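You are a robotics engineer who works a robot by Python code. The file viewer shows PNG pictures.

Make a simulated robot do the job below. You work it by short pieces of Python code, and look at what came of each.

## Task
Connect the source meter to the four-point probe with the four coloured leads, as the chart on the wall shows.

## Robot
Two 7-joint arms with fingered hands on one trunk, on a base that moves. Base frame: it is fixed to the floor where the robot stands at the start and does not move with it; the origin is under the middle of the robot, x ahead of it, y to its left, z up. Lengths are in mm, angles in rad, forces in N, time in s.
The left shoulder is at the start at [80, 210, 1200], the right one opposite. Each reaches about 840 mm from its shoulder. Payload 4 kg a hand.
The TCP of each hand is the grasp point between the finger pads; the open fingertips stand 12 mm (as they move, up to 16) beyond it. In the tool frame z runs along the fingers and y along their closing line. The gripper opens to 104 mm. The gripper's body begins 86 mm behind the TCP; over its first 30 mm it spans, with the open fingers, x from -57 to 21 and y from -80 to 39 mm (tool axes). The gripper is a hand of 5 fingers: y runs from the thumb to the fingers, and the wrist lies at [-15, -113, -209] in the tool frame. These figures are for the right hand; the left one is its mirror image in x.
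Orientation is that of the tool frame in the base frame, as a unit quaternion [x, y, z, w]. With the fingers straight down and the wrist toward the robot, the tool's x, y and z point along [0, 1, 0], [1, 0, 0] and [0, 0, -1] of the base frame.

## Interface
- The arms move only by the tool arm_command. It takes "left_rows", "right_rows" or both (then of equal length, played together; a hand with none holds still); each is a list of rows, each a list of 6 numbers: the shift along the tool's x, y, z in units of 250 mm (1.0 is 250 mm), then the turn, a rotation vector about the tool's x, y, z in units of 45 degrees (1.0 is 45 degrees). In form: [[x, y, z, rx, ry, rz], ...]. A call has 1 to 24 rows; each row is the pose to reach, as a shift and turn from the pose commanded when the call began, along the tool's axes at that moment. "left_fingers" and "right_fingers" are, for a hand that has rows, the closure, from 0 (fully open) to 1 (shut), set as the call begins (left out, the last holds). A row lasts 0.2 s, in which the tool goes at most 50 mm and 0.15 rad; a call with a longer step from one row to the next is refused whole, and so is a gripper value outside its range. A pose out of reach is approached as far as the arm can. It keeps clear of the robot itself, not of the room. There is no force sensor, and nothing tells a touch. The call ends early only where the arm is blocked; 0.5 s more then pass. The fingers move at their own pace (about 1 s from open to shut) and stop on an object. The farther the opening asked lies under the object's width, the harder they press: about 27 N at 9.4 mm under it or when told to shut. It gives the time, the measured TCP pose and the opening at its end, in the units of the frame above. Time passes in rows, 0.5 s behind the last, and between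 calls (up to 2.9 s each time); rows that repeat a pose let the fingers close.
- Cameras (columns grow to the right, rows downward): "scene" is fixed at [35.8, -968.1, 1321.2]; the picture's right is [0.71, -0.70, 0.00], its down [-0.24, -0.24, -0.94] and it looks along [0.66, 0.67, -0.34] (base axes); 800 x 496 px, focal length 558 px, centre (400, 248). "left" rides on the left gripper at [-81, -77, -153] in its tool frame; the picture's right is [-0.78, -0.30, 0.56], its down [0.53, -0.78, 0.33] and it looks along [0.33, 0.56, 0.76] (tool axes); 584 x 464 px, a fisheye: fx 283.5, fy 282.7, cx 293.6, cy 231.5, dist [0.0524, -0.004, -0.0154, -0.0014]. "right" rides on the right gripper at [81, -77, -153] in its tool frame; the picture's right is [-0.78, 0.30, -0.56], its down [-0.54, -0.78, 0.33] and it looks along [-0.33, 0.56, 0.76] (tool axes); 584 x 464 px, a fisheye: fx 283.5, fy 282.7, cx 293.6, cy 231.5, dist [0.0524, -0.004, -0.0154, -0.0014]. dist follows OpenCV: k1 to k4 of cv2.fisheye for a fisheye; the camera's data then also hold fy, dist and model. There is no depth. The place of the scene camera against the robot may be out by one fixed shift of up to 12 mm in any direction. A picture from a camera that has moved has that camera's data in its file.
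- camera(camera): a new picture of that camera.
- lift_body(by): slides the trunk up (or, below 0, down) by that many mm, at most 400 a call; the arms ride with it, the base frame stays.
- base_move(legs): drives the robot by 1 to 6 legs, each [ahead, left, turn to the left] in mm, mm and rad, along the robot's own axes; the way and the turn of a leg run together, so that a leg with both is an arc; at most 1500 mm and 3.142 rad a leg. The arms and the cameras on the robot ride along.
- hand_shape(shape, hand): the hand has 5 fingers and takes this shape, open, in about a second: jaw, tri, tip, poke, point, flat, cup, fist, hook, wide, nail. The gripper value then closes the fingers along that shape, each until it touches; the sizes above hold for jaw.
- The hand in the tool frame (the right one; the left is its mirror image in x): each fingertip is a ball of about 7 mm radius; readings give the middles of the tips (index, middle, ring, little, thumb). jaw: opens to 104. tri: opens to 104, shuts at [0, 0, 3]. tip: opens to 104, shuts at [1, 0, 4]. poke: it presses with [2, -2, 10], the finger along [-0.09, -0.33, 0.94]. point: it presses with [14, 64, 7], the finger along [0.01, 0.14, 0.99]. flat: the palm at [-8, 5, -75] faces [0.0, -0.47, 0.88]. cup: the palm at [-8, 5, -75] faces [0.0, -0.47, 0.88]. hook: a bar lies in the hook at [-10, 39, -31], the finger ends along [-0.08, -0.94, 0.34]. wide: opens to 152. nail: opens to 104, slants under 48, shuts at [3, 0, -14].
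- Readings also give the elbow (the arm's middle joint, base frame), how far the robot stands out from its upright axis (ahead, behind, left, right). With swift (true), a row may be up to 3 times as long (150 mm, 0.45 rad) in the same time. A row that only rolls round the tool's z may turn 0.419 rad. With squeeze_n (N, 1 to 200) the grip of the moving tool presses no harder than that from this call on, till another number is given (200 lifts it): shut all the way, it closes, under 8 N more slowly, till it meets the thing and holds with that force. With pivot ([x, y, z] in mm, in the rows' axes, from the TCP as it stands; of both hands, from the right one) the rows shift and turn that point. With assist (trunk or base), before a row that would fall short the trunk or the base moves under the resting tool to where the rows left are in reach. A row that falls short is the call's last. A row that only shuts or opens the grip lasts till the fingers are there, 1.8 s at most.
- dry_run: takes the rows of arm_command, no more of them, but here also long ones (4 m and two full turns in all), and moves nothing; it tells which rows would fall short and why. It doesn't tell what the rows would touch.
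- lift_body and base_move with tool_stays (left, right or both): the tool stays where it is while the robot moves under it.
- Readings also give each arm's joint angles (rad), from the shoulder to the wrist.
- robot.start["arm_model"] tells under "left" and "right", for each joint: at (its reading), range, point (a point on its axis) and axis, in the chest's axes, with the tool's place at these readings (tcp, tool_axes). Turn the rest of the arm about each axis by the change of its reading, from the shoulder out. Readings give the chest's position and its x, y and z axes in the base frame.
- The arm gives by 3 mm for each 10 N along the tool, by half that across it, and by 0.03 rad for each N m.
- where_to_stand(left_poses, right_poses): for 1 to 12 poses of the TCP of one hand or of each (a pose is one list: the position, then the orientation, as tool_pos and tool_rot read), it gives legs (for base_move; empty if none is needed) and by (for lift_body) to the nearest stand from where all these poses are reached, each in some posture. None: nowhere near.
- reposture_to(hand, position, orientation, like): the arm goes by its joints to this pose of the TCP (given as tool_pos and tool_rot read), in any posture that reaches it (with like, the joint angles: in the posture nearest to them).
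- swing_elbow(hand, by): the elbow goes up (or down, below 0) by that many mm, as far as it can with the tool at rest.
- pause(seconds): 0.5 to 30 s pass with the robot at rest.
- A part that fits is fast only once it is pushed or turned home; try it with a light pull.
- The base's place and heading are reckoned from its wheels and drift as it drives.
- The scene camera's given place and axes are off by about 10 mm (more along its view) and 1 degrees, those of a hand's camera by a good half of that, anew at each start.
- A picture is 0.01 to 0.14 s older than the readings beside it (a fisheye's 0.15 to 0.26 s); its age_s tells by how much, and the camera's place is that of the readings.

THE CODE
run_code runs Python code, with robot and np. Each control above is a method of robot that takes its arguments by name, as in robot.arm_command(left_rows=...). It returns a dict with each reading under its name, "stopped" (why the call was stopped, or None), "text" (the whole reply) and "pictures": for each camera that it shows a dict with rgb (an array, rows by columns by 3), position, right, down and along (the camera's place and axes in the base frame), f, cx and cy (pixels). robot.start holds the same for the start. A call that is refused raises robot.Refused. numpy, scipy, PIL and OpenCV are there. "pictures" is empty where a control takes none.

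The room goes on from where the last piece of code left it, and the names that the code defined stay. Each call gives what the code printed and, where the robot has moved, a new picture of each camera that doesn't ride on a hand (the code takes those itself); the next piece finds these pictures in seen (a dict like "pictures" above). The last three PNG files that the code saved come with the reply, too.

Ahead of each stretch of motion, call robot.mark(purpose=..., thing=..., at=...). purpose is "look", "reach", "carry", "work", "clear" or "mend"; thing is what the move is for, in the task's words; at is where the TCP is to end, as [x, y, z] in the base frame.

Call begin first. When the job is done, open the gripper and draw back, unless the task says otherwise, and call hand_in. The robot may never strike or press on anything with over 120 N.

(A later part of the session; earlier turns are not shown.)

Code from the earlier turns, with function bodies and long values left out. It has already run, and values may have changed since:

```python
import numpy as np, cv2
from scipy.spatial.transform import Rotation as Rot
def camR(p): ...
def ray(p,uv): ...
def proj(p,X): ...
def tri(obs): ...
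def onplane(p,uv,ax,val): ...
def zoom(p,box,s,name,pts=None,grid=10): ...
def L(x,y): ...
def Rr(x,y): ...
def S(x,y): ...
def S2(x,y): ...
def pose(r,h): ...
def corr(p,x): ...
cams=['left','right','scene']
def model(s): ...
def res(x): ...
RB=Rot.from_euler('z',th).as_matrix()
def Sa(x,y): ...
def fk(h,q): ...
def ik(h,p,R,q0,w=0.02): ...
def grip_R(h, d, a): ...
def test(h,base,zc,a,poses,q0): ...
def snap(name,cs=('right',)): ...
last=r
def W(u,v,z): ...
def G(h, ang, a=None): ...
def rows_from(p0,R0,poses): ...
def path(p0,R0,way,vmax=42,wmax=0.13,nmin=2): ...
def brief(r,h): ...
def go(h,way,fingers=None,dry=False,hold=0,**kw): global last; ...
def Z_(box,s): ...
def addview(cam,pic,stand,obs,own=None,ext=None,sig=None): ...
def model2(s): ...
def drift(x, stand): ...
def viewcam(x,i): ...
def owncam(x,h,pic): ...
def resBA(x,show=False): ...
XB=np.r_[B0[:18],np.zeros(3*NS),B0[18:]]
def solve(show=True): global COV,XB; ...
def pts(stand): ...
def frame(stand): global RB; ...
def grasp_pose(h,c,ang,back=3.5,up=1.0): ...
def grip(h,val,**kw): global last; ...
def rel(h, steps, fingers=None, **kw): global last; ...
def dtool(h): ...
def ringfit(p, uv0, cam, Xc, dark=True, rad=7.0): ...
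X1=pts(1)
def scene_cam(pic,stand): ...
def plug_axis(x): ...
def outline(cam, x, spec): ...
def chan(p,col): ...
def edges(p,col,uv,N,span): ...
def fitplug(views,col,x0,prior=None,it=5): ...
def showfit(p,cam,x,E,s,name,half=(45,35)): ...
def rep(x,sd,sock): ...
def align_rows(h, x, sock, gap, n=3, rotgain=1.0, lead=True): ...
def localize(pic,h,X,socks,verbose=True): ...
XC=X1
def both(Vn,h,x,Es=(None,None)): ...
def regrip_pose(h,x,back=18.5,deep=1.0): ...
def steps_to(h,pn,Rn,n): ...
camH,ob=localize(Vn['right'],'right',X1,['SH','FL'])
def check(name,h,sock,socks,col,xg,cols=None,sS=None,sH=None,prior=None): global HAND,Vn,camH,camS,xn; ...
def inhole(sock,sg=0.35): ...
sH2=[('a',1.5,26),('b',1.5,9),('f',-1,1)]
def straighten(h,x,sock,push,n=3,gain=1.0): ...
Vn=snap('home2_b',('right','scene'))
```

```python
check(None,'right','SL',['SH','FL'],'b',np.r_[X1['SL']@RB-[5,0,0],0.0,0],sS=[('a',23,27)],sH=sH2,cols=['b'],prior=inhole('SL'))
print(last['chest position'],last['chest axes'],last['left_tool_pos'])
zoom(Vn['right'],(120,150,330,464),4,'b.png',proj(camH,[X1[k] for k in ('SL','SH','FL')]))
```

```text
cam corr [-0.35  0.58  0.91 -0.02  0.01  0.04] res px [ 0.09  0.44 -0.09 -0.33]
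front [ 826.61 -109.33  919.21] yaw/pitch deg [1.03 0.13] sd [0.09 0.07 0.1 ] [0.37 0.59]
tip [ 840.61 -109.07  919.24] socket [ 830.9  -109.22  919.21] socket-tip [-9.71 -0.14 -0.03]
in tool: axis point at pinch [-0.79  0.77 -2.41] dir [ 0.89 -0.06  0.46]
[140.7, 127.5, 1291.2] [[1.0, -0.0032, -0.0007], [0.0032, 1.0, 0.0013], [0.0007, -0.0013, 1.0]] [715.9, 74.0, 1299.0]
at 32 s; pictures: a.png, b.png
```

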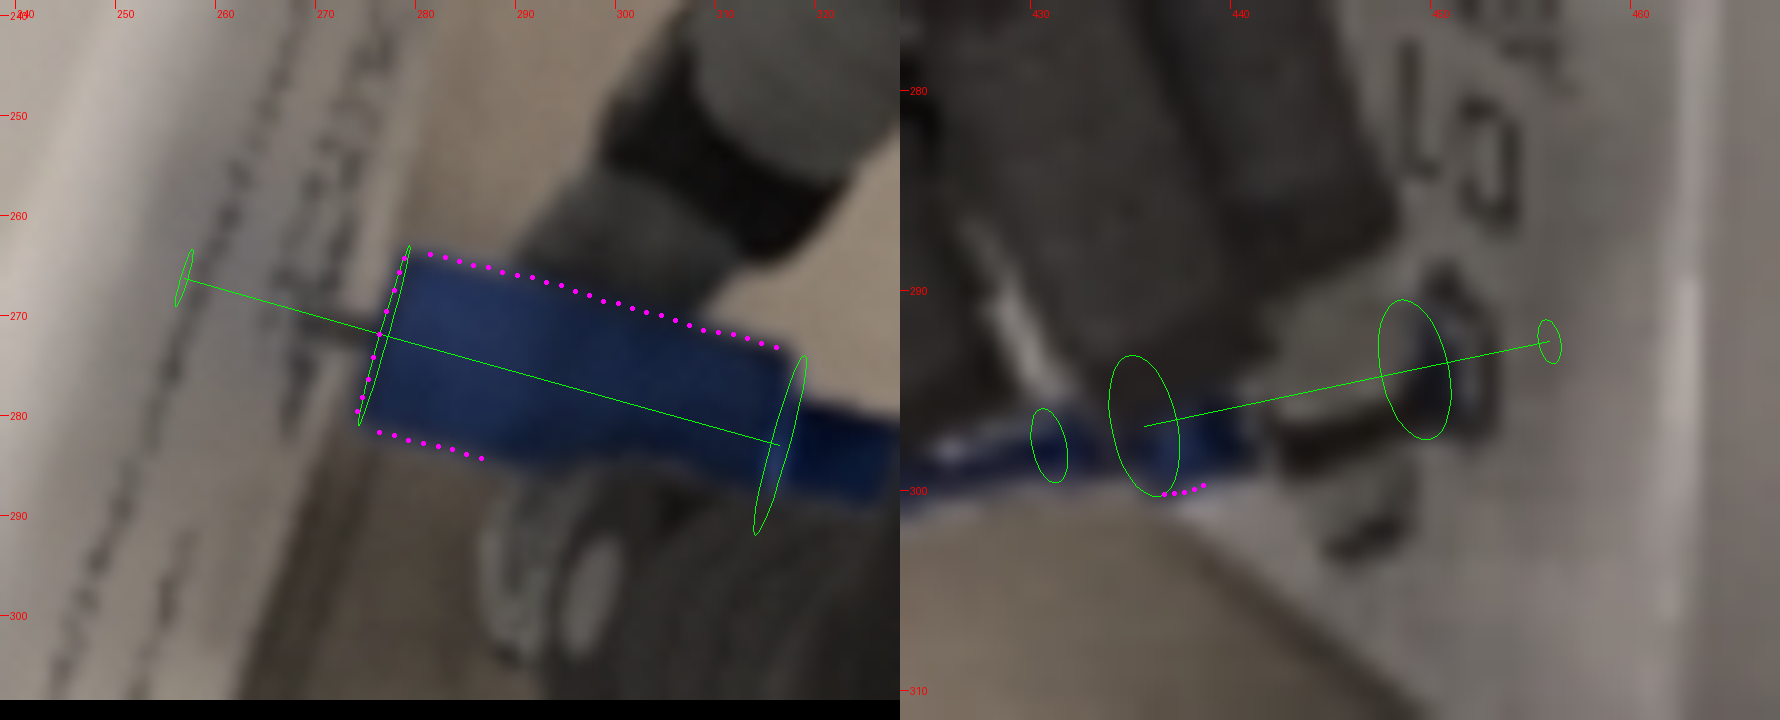

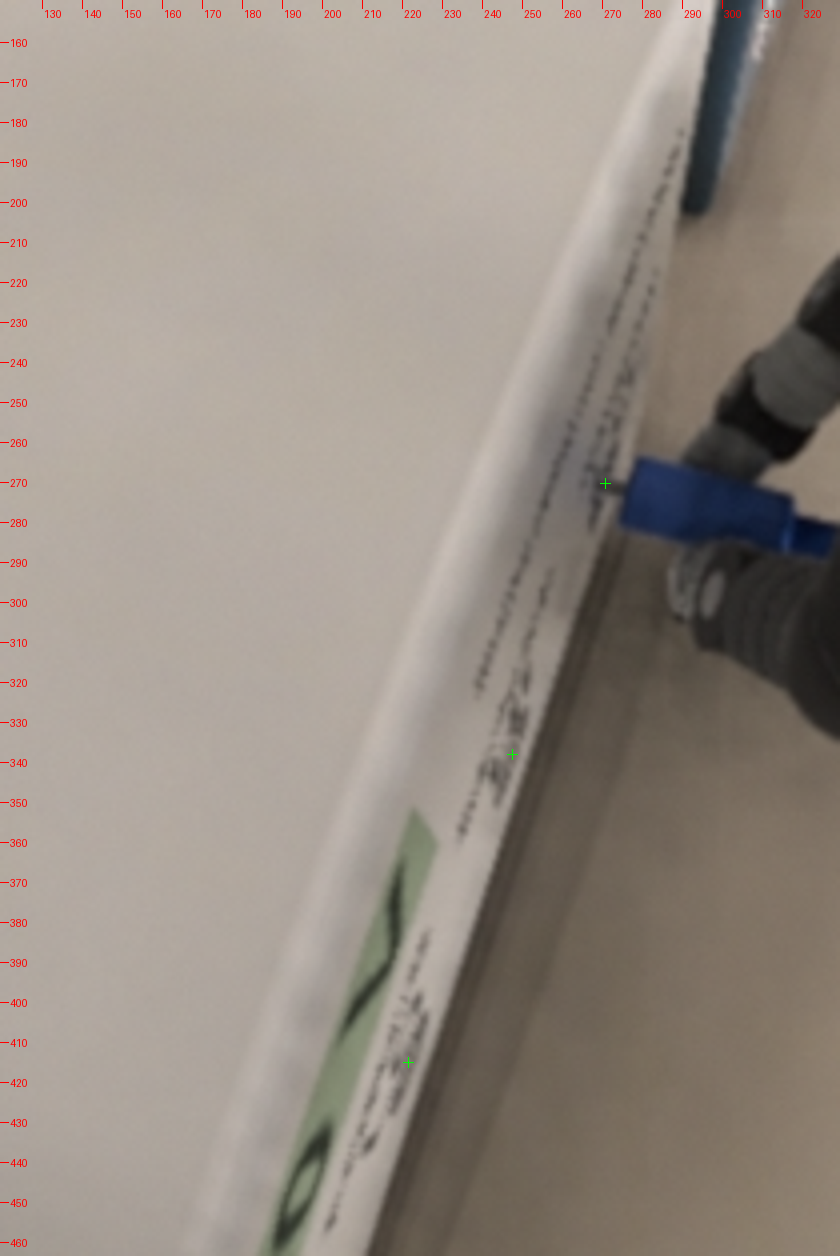

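```python
def flex(): print('  chest',last['chest position'],np.array(last['chest axes'])[2]*1000)
rel('right',[(3,0.2,0),(6,0.3,0)],squeeze_n=200); flex()
check('home3_b','right','SL',['FL'],'b',np.r_[X1['SL']@RB-[2.5,0,0],0.0,0],sS=[('a',23,27)],sH=sH2,cols=['b'],prior=inhole('SL'))
zoom(Vn['right'],(235,235,335,305),10,'b.png')
```

```text
t 32.9 stopped None | tcp(bench) [ 814.28 -109.33  917.5 ] open 6.0 q [0.668, 0.81, -0.763, 0.949, -0.237, -1.422, 2.1] elbow [ 425.16  -81.49 1074.6 ] chest z 1289.6
  tips [1.1, 7.5, 3.8] [-5.3, -10.0, 0.5]
  moved [ 3.33 -0.39  0.1 ]
  chest [139.5, 126.7, 1289.6] [   0.    -0.9 1000. ]
cam corr [ 0.78 -0.09  0.22  0.01  0.03 -0.02] res px [ 0.03 -0.01]
front [ 830.94 -109.54  919.26] yaw/pitch deg [1.68 0.67] sd [0.1  0.1  0.14] [0.46 0.72]
tip [ 844.93 -109.13  919.43] socket [ 830.9  -109.22  919.21] socket-tip [-14.03  -0.08  -0.22]
in tool: axis point at pinch [ 0.01  0.75 -1.76] dir [ 0.89 -0.08  0.45]
at 33 s; pictures: scene, a.png, b.png
```

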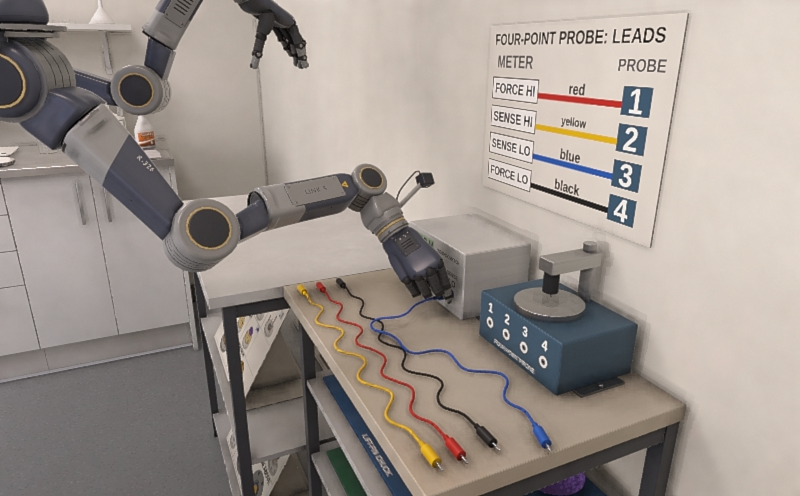

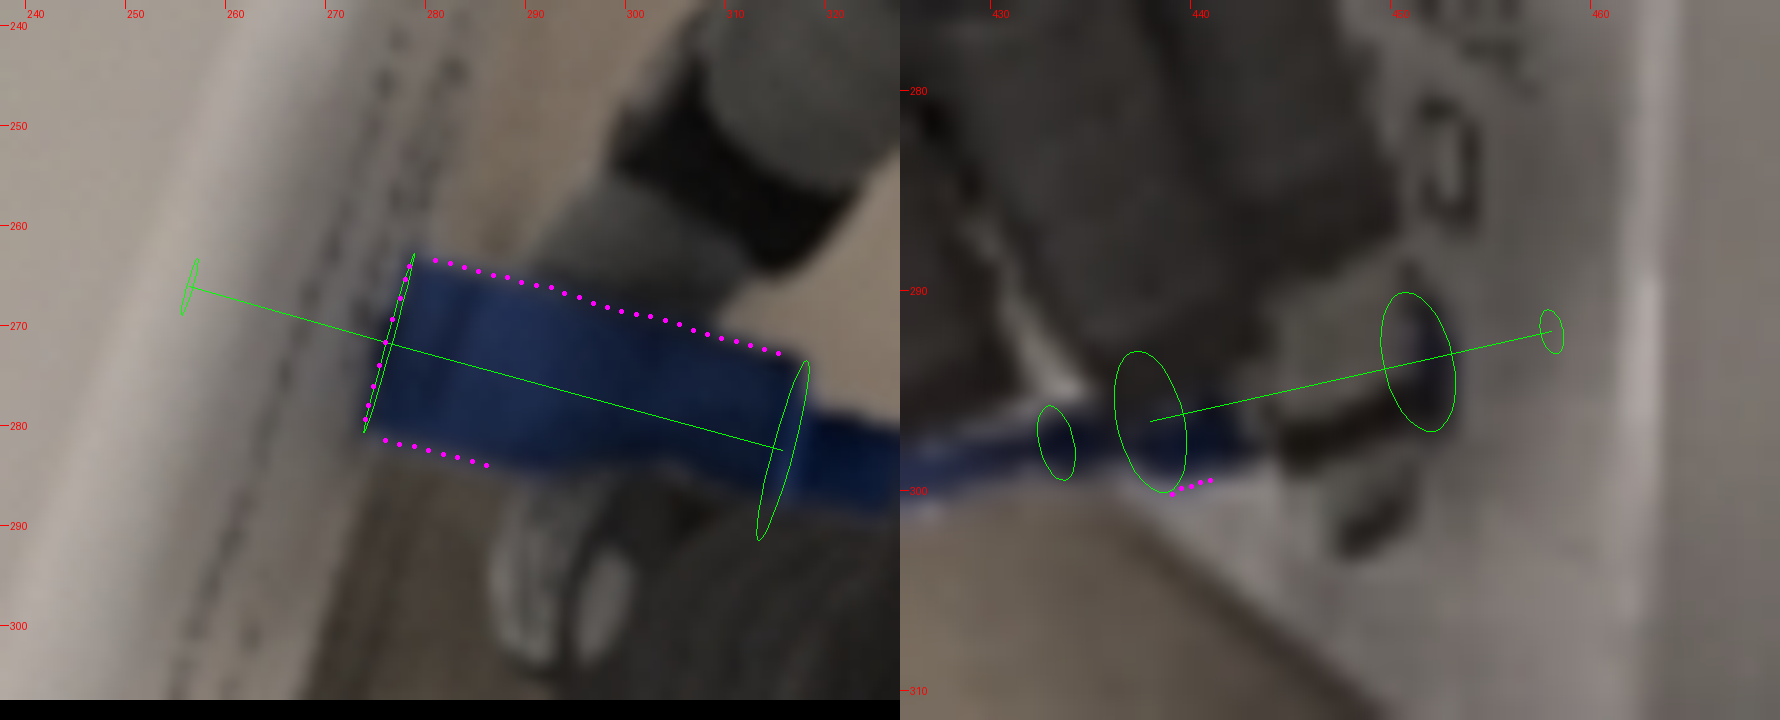

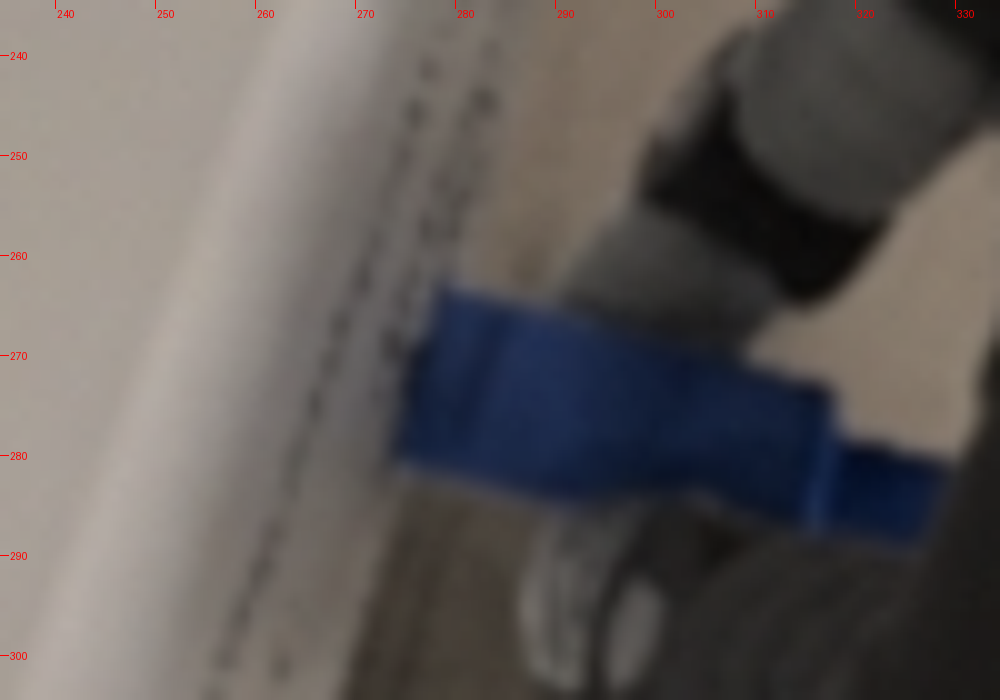

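```python
rel('right',[(-8,0,0),(-14.5,0,0)]); flex()
check('pull_b','right','SL',['FL'],'b',np.r_[X1['SL']@RB-[0.5,0,0],0.0,0],sS=[('a',23,27)],sH=sH2,cols=['b'],prior=inhole('SL'))
```

```text
t 33.6 stopped None | tcp(bench) [ 811.61 -107.53  917.2 ] open 6.0 q [0.696, 0.773, -0.768, 1.023, -0.258, -1.435, 2.091] elbow [ 416.71  -82.52 1065.3 ] chest z 1290.6
  tips [1.1, 7.5, 3.8] [-1.9, -10.6, 0.8]
  moved [-2.67  1.8  -0.3 ]
  chest [145.3, 125.4, 1290.6] [   4.1   -2.8 1000. ]
cam corr [ 0.08 -0.79  0.53  0.05  0.01  0.  ] res px [ 0.01 -0.04]
front [ 830.69 -109.28  919.26] yaw/pitch deg [-1.11 -3.79] sd [0.1  0.08 0.12] [0.43 0.69]
tip [ 844.66 -109.55  918.34] socket [ 830.9  -109.22  919.21] socket-tip [-13.76   0.33   0.87]
in tool: axis point at pinch [ 2.99  1.33 -2.06] dir [ 0.85 -0.01  0.53]
at 34 s; pictures: scene, a.png
```

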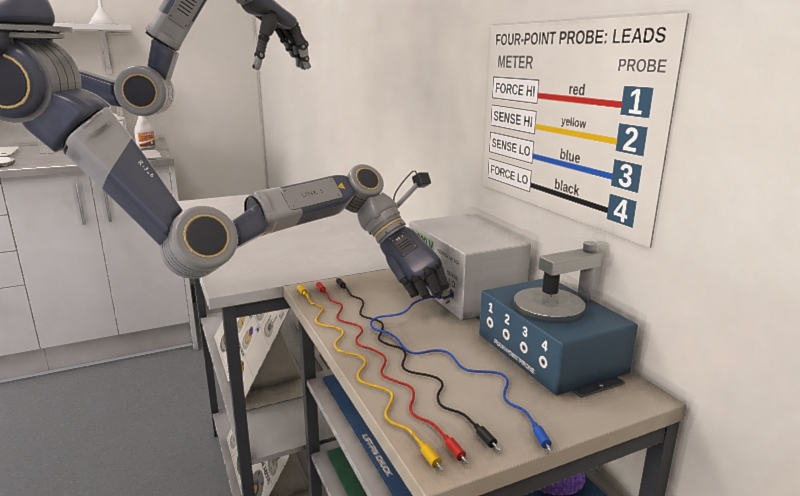

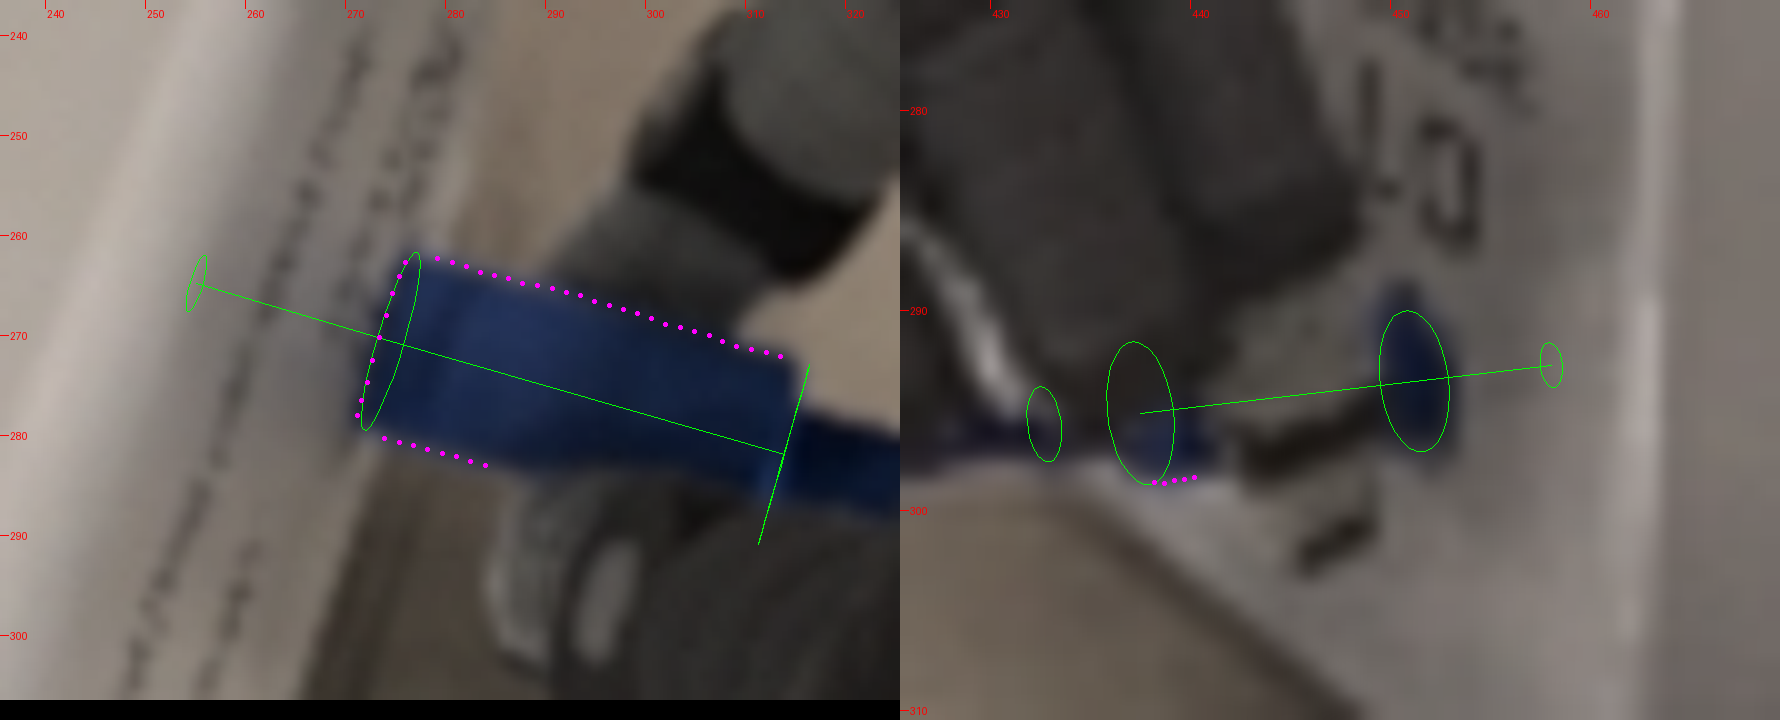

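```python
ZT=882.5; ZP=ZT+6.3
def lie_pose(h,x,back=18.5,z=891.5):
    # TCP pose for a plug lying on the bench; x = front-face centre, yaw
    c,d=plug_axis(np.r_[x[:4],0]); R=G(h,x[3]); s=1 if h=='right' else -1
    p=c-back*d-R@np.array([0.8*s,-0.9,2.2]); p[2]=z; return p,R
xk=np.r_[(X1['kLf']@RB)[:2],ZP,np.pi/2,0]
gp,gR=lie_pose('right',xk); print(gp@RB)
robot.mark(purpose='clear',thing='blue lead, meter end',at=list(pose(last,'right')[0]+RB@[-12,0,30]))
grip('right',0.72)
robot.mark(purpose='reach',thing='black lead, meter end',at=list(gp))
p,R=pose(last,'right')
go('right',[(p+RB@[-10,0,28],R),(W(730,0,965),G('right',np.pi/4)),(gp+[0,0,25],gR)],vmax=35)
Vn=snap('hov_k',('right','scene'))
zoom(Vn['right'],(0,0,584,464),2,'b.png',grid=20); zoom(Vn['scene'],(330,250,600,480),5,'c.png')
def lying(pic,h,col,x0,spec=None,show=True):
    cam=corr(pic,XB[6*cams.index(h):6*cams.index(h)+6])
    x,sd,Es,f=fitplug([(pic,cam,spec or [('a',1.5,26),('b',1.5,12),('f',-1,1)],0.3,2.5)],col,x0,prior=lambda y:[(y[2]-ZP)*20,y[4]*500])
    print('lying',x[:3],np.degrees(x[3]),'rms',np.sqrt((f.fun**2).mean())*.3)
    if show: showfit(pic,cam,x,Es[0],10,'a.png')
    return x
xk=lying(Vn['right'],'right','k',xk)
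```

```text
[691.34  84.09 891.5 ]
t 35.1 stopped None | tcp(bench) [ 810.64 -106.61  918.8 ] open 30.8 q [0.698, 0.77, -0.77, 1.03, -0.258, -1.438, 2.086] elbow [ 411.57  -83.31 1064.8 ] chest z 1290.7
  tips [0.6, 21.5, 3.8] [-1.2, -22.4, 3.7]
t 39.4 stopped None | tcp(bench) [689.05  84.05 917.2 ] open 30.9 q [1.255, 0.463, -1.134, 1.587, 0.665, -1.021, 0.394] elbow [ 297.38 -113.33 1019.  ] chest z 1290.4
  tips [0.6, 21.5, 3.8] [-1.2, -22.4, 3.7]
  rows 19 err [-2.29 -0.04  0.7 ] [ 0.07  0.1  -0.04]
lying [688.26 104.2  888.8 ] 89.85214334212283 rms 0.2097261600264993
at 39 s; pictures: scene, b.png, c.png, a.png
```

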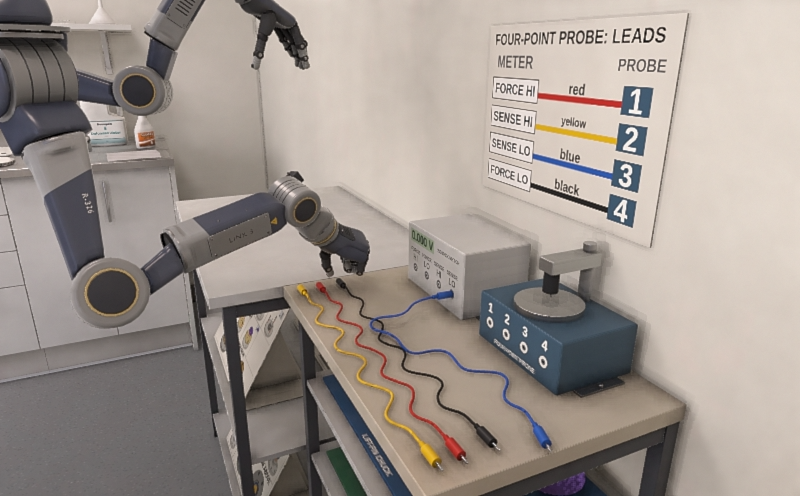

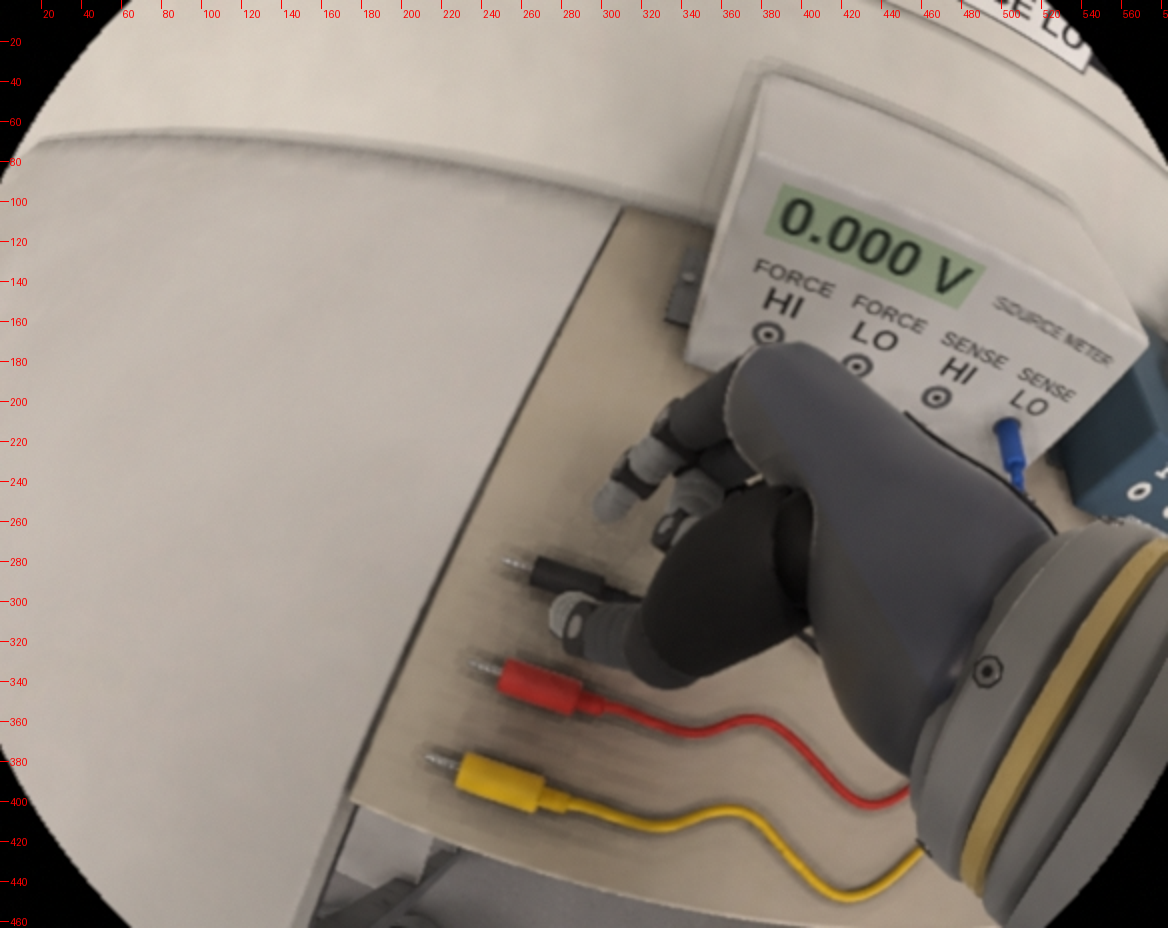

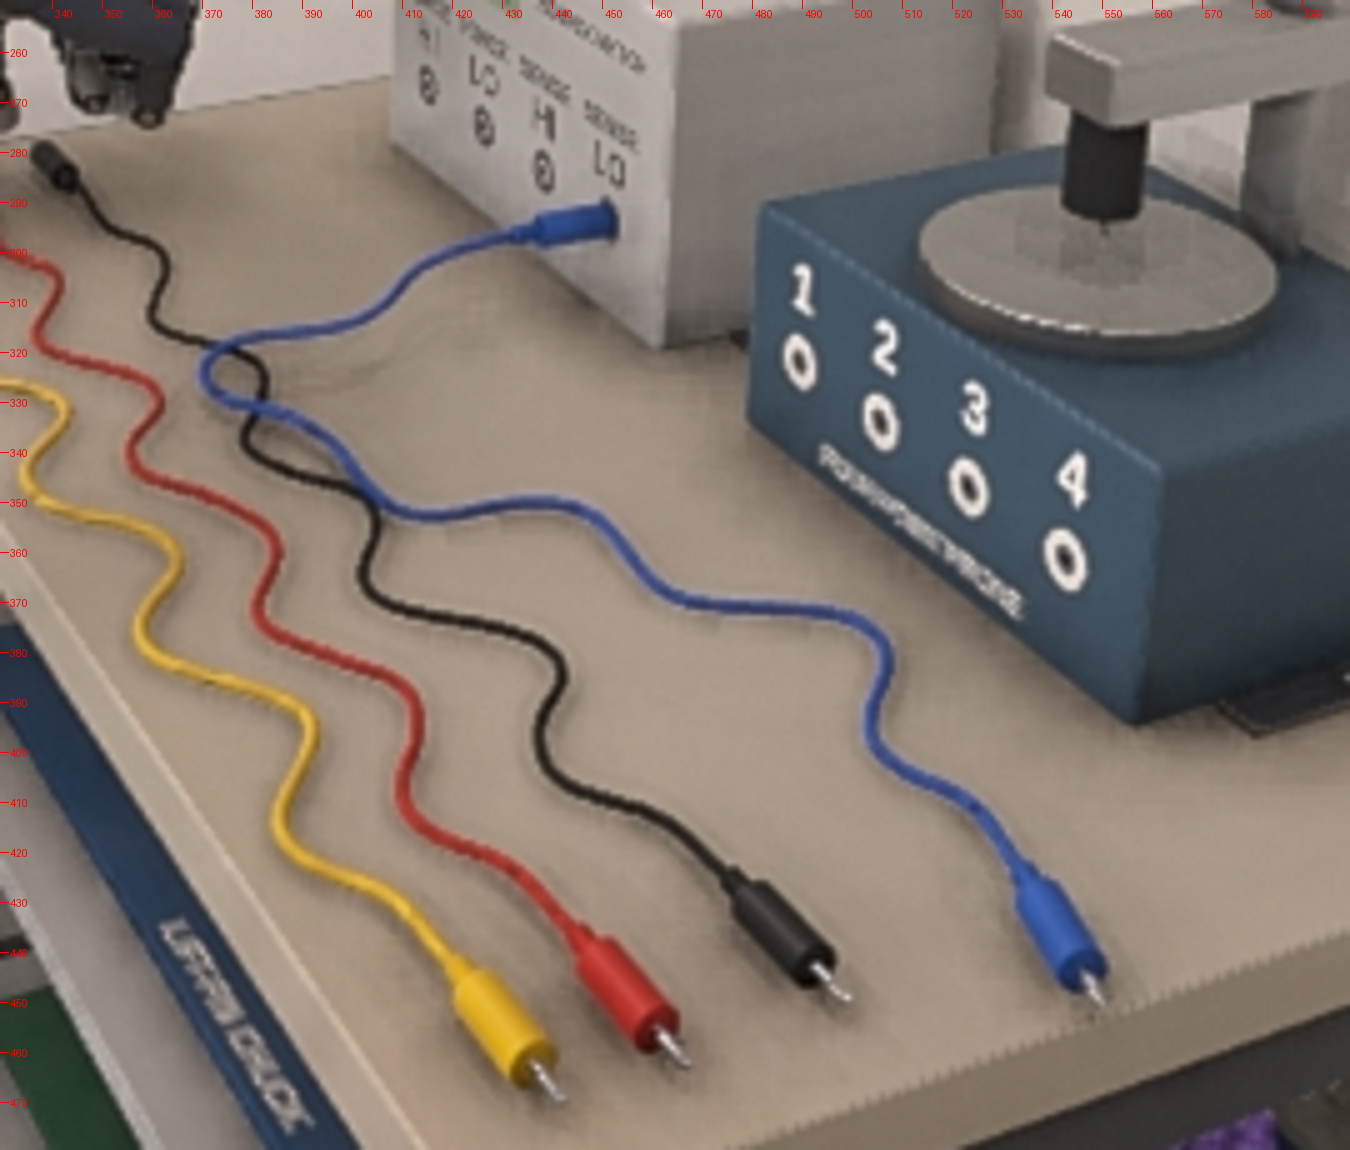

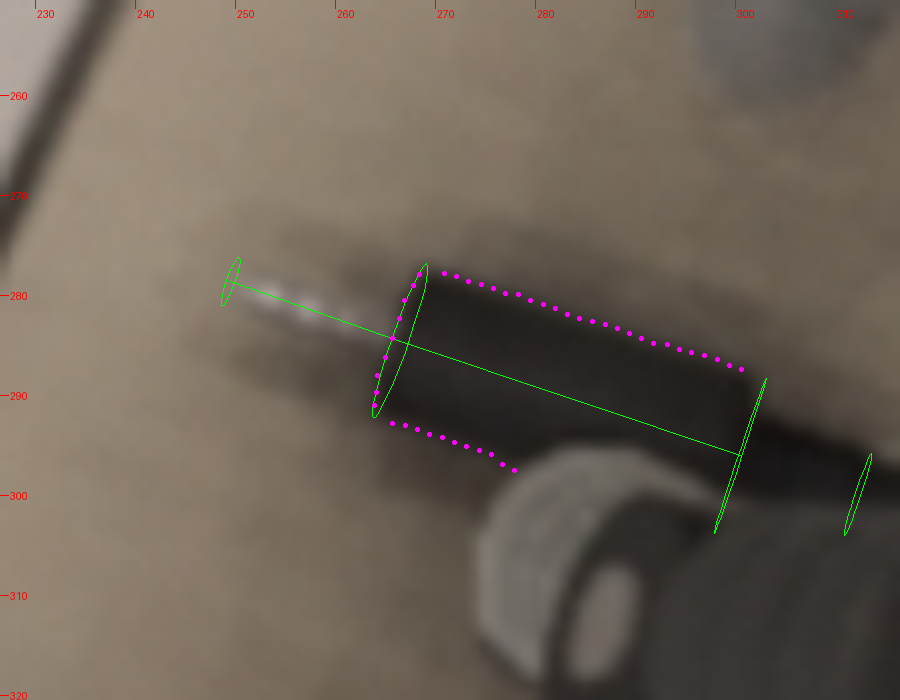

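```python
gp,gR=lie_pose('right',xk,back=19.5,z=888.5)
go('right',[(gp,gR)],vmax=14); flex()
grip('right',1.0,squeeze_n=13); flex()
Vn=snap('grip_k',('right','scene'))
zoom(Vn['right'],(230,220,360,350),8,'a.png'); zoom(Vn['scene'],(310,240,400,320),12,'b.png')
```

```text
t 40.4 stopped None | tcp(bench) [689.5   82.51 892.3 ] open 31.1 q [1.276, 0.436, -1.168, 1.522, 0.67, -0.939, 0.344] elbow [ 286.78 -108.97 1014.1 ] chest z 1289.9
  tips [0.6, 21.5, 3.8] [0.5, -22.4, 1.8]
  rows 3 err [ 0.39 -0.45  3.8 ] [ 0.1  -0.05  0.07]
  chest [141.0, 126.8, 1289.9] [   1.5   -1.1 1000. ]
t 41.1 stopped None | tcp(bench) [690.41  82.63 891.1 ] open 19.9 q [1.276, 0.435, -1.168, 1.52, 0.668, -0.937, 0.344] elbow [ 288.43 -109.44 1015.1 ] chest z 1290.6
  tips [1.0, 10.6, 1.4] [2.5, -11.3, 1.1]
  chest [141.3, 127.1, 1290.6] [   2.1   -1.1 1000. ]
at 41 s; pictures: scene, a.png, b.png
```

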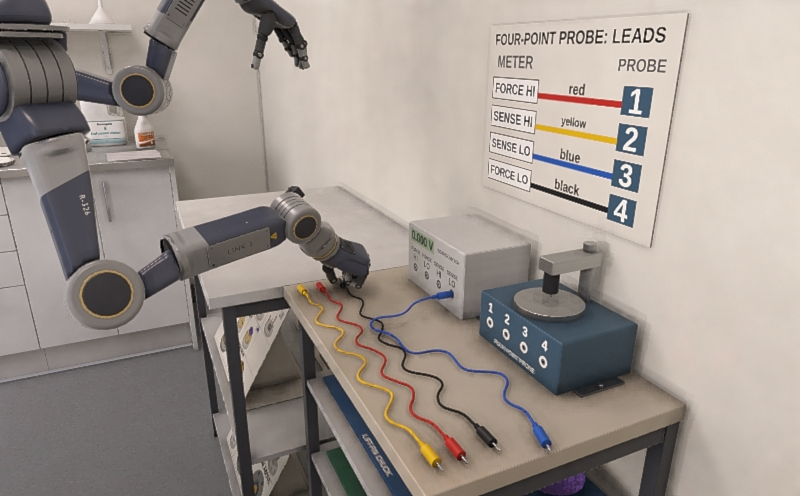

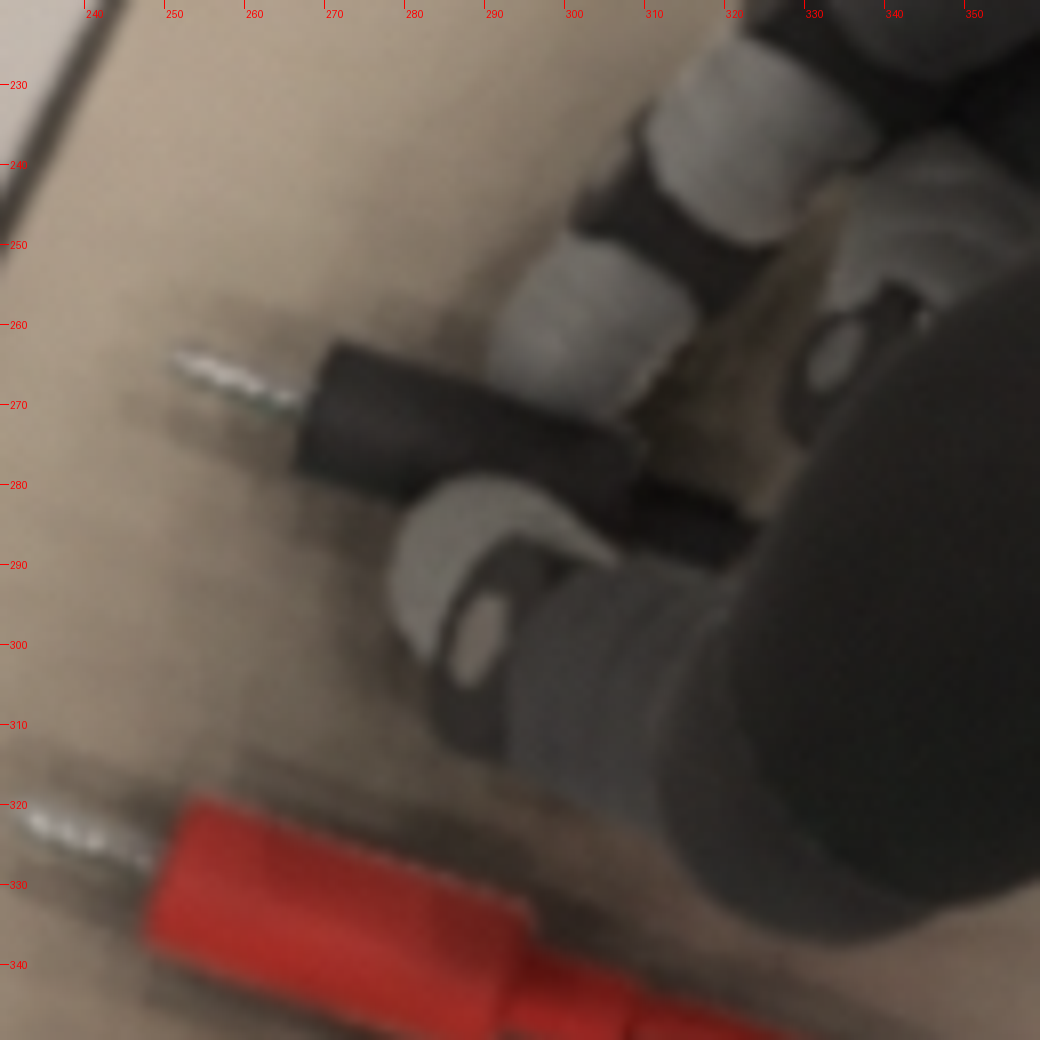

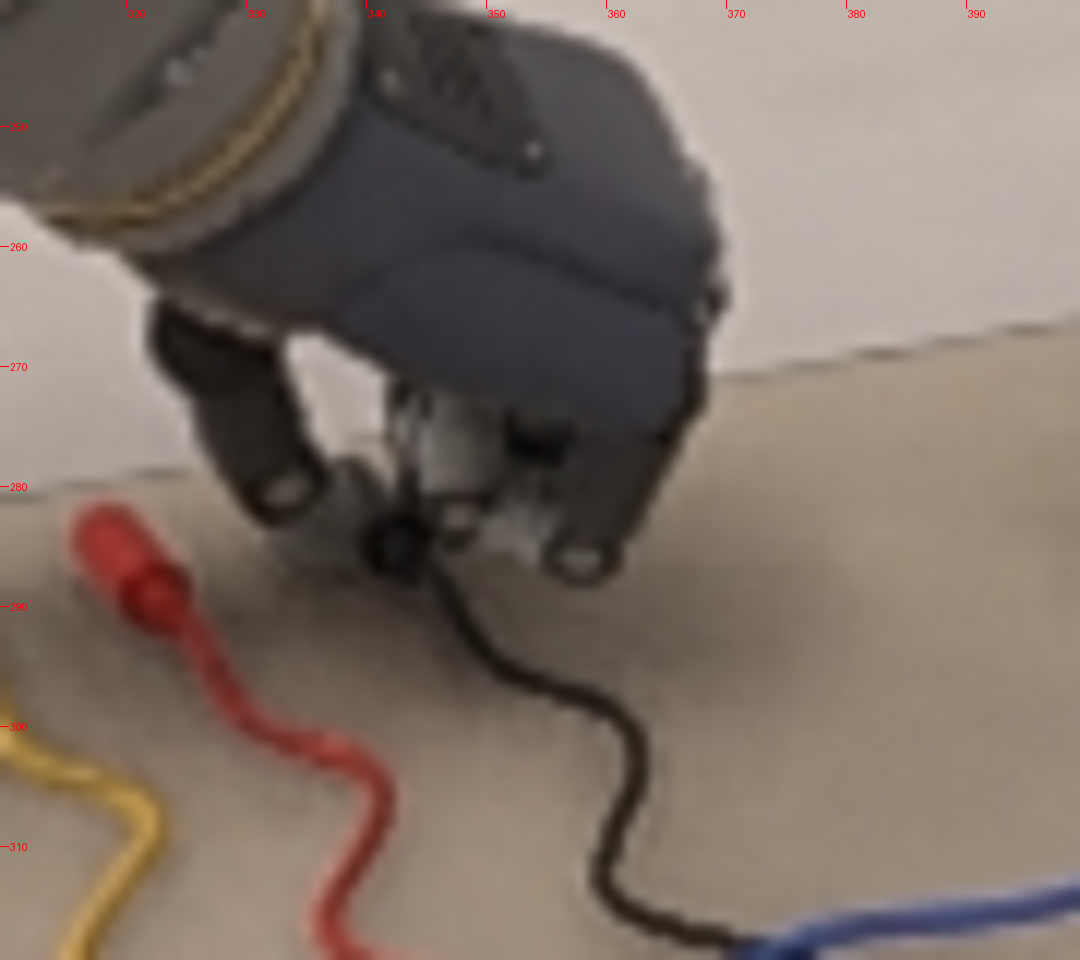

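```python
def go(h,way,fingers=None,dry=False,hold=0,cmd=None,pre=None,**kw):
    global last
    ex={k:kw.pop(k) for k in list(kw) if k in('squeeze_n',)}
    p0,R0=cmd or pose(last,h); pre=pre or []; ps=pre+path(*(pre[-1] if pre else (p0,R0)),way,**kw); ps+=[ps[-1]]*hold; rows=rows_from(p0,R0,ps)
    if dry: print(len(rows),robot.dry_run(**{h+'_rows':rows})['text']); return
    args={h+'_rows':rows,**ex}
    if fingers is not None: args[h+'_fingers']=fingers
    last=robot.arm_command(**args); brief(last,h)
    p,R=pose(last,h); print('  rows',len(rows),'err',(p-way[-1][0])@RB,np.degrees(Rot.from_matrix(R@way[-1][1].T).as_rotvec()@RB))
def front_pose(h,sock,gap,back=19.5,yaw=0):
    s=1 if h=='right' else -1; R=G(h,yaw)
    return XC[sock]-RB@[gap,0,0]-R@(np.array([0.5*s,0,4.9])+(back+14)*dtool(h)),R
tp,tR=front_pose('right','FL',12); print(tp@RB)
robot.mark(purpose='carry',thing='black lead, meter end',at=list(tp))
go('right',[(W(728,50,926),G('right',np.pi/4)),(tp-RB@[12,0,0],tR),(tp,tR)],cmd=(gp,gR),pre=[(gp+[0,0,9],gR),(gp+[0,0,20],gR)],vmax=30,squeeze_n=7)
Vn=snap('pre_k',('right','scene'))
zoom(Vn['right'],(200,220,340,340),8,'b.png'); zoom(Vn['scene'],(380,240,470,320),12,'c.png')
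```

```text
[782.66 -13.07 923.3 ]
t 45.5 stopped None | tcp(bench) [784.87 -13.64 923.7 ] open 13.4 q [0.534, 0.723, -0.782, 1.131, -0.302, -1.611, 2.183] elbow [ 414.77  -52.39 1056.  ] chest z 1288.6
  tips [0.9, 11.4, 2.0] [2.0, -12.0, 1.9]
  rows 20 err [ 2.22 -0.56  0.4 ] [-0.19  0.23 -0.03]
at 46 s; pictures: scene, b.png, c.png
```

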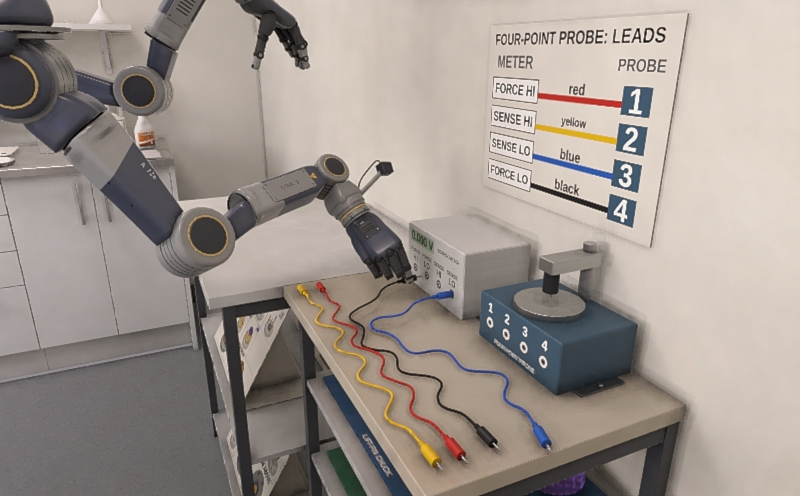

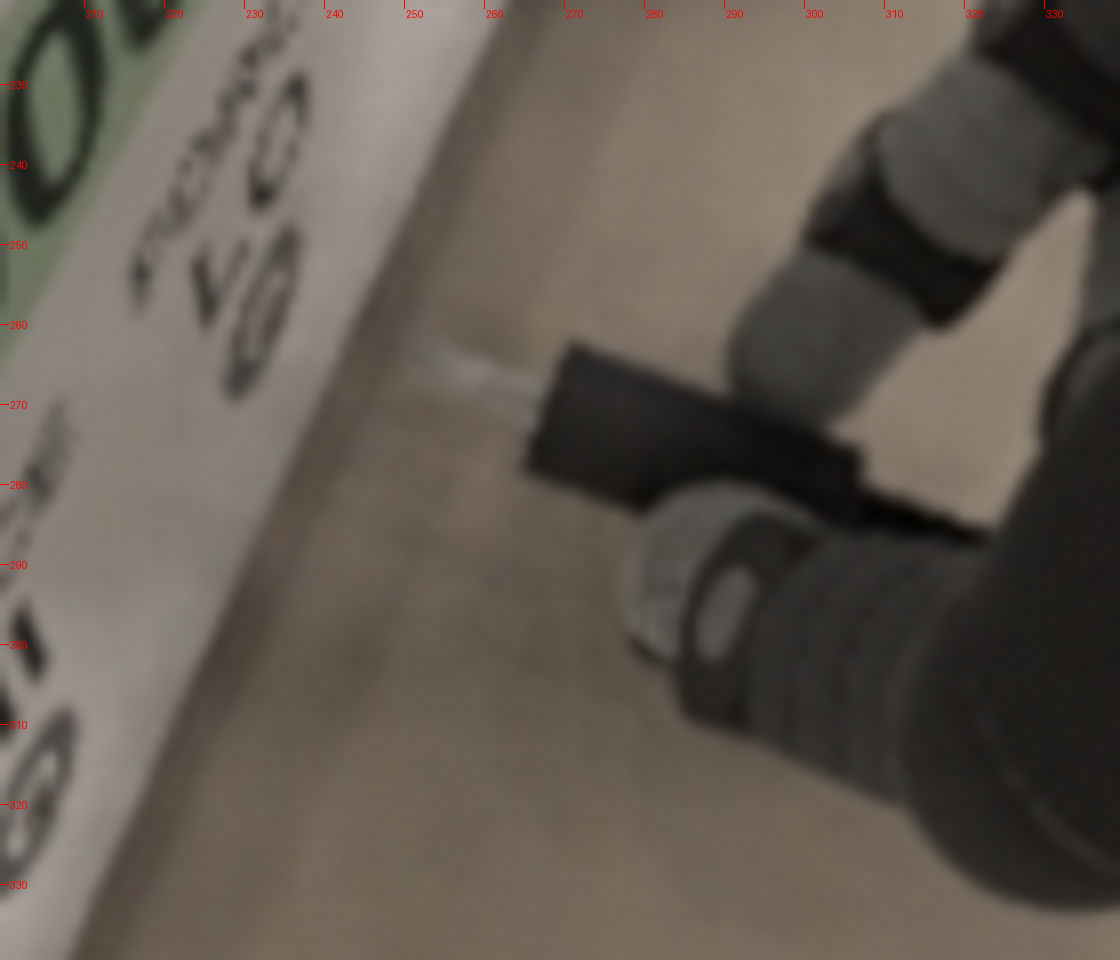

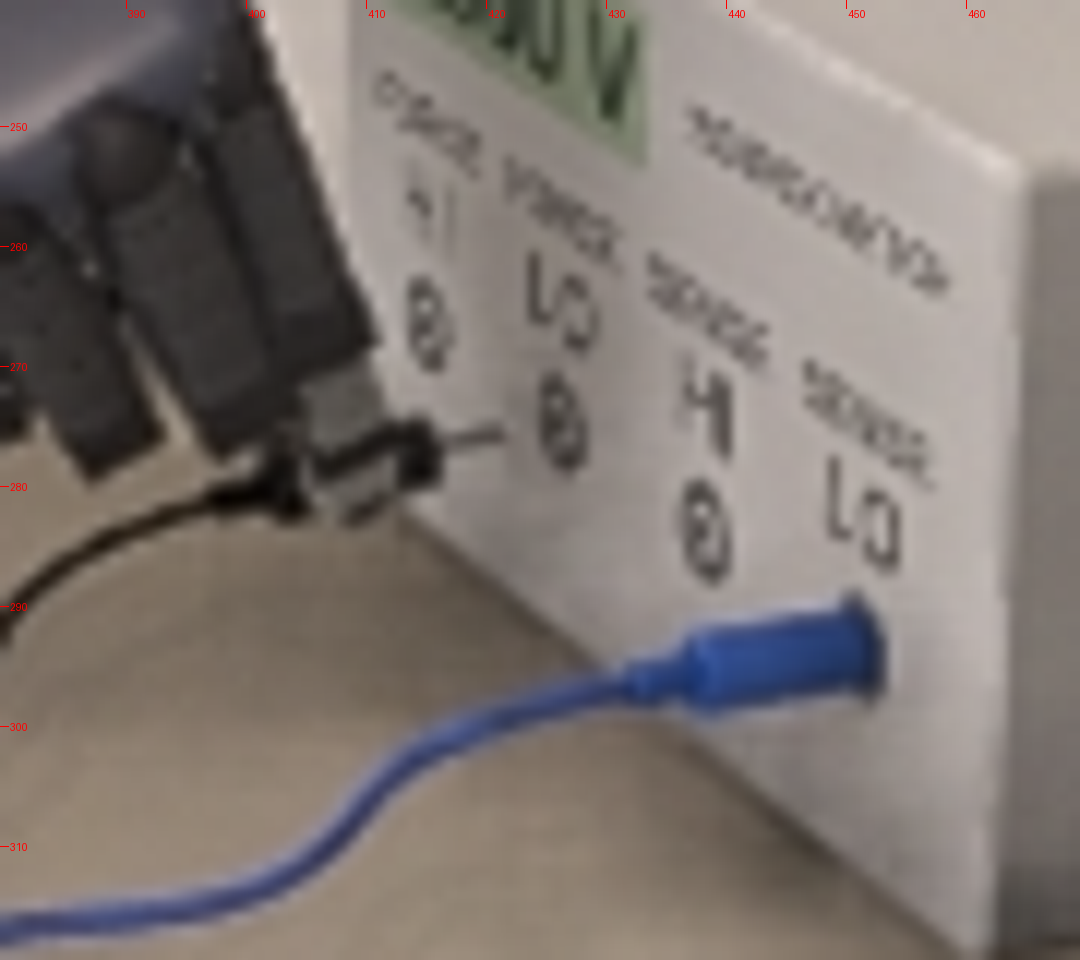

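```python
check(None,'right','FL',['FH','FL','SH'],'k',np.r_[X1['FL']@RB-[24,0,0],-0.03,0.03],sS=[('a',0,2),('b',0,1),('f',-1.2,1.2),('a',22,26)],cols=['k'])
```

```text
cam corr [ 1.87  0.44 -1.74 -0.01  0.04 -0.02] res px [-0.09  0.28  0.23 -0.13 -0.04 -0.06]
front [804.42 -14.13 919.27] yaw/pitch deg [-0.78  3.35] sd [0.11 0.19 0.38] [0.68 1.23]
tip [818.4  -14.32 920.09] socket [830.9  -13.07 919.21] socket-tip [12.5   1.24 -0.89]
in tool: axis point at pinch [-0.7   0.23  5.79] dir [0.91 0.01 0.41]
at 46 s; pictures: a.png
```

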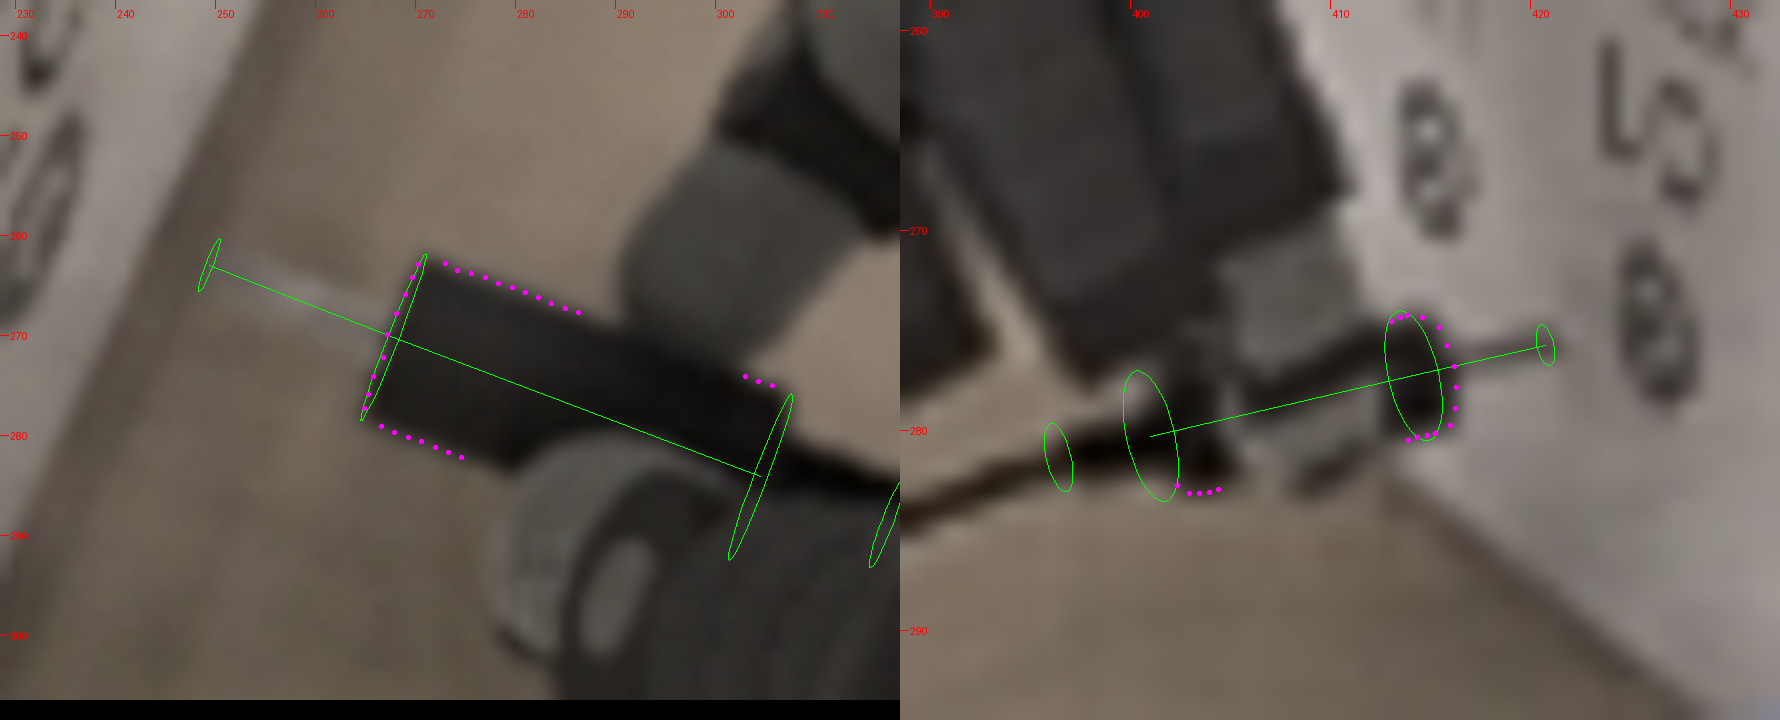

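```python
robot.mark(purpose='work',thing='black lead into FORCE LO',at=list(X1['FL']-RB@[21,0,0]))
def enter(h,x,sock,depth=4.5,rotgain=0.7):
    s=align_rows(h,x,XC[sock],-depth,n=1,rotgain=rotgain)[0]; du=s[0]; out=[]
    for u in (du-depth-5,du-depth-1,du-depth*0.45,du):
        t=s.copy(); t[0]=max(u,0); out.append(t)
    rel(h,out); flex()
enter('right',xn,'FL')
check('in_k','right','FL',['FH','SH'],'k',np.r_[X1['FL']@RB-[11.2,0,0],0,0],sS=[('a',0,2),('b',0,1),('a',22,26)],cols=['k'],prior=None)
```

```text
align [17.17  0.92  0.48] [0.   2.35 0.54]
t 46.8 stopped None | tcp(bench) [801.9  -12.81 923.8 ] open 13.5 q [0.489, 0.792, -0.754, 1.019, -0.258, -1.583, 2.155] elbow [ 431.93  -43.97 1069.9 ] chest z 1288.6
  tips [1.3, 8.9, 2.8] [1.1, -9.8, 1.7]
  moved [17.03  0.83  0.1 ]
  chest [142.8, 127.7, 1288.6] [   3.3   -1.3 1000. ]
cam corr [ 0.71  0.11 -2.77 -0.    0.07  0.03] res px [-0.1   0.1   0.19 -0.1 ]
front [819.23 -13.06 917.58] yaw/pitch deg [0.77 9.36] sd [0.17 0.21 0.39] [0.68 1.2 ]
tip [833.05 -12.87 919.86] socket [830.9  -13.07 919.21] socket-tip [-2.15 -0.21 -0.66]
in tool: axis point at pinch [-3.89  0.46  8.19] dir [ 0.96 -0.    0.28]
at 47 s; pictures: scene, a.png
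```

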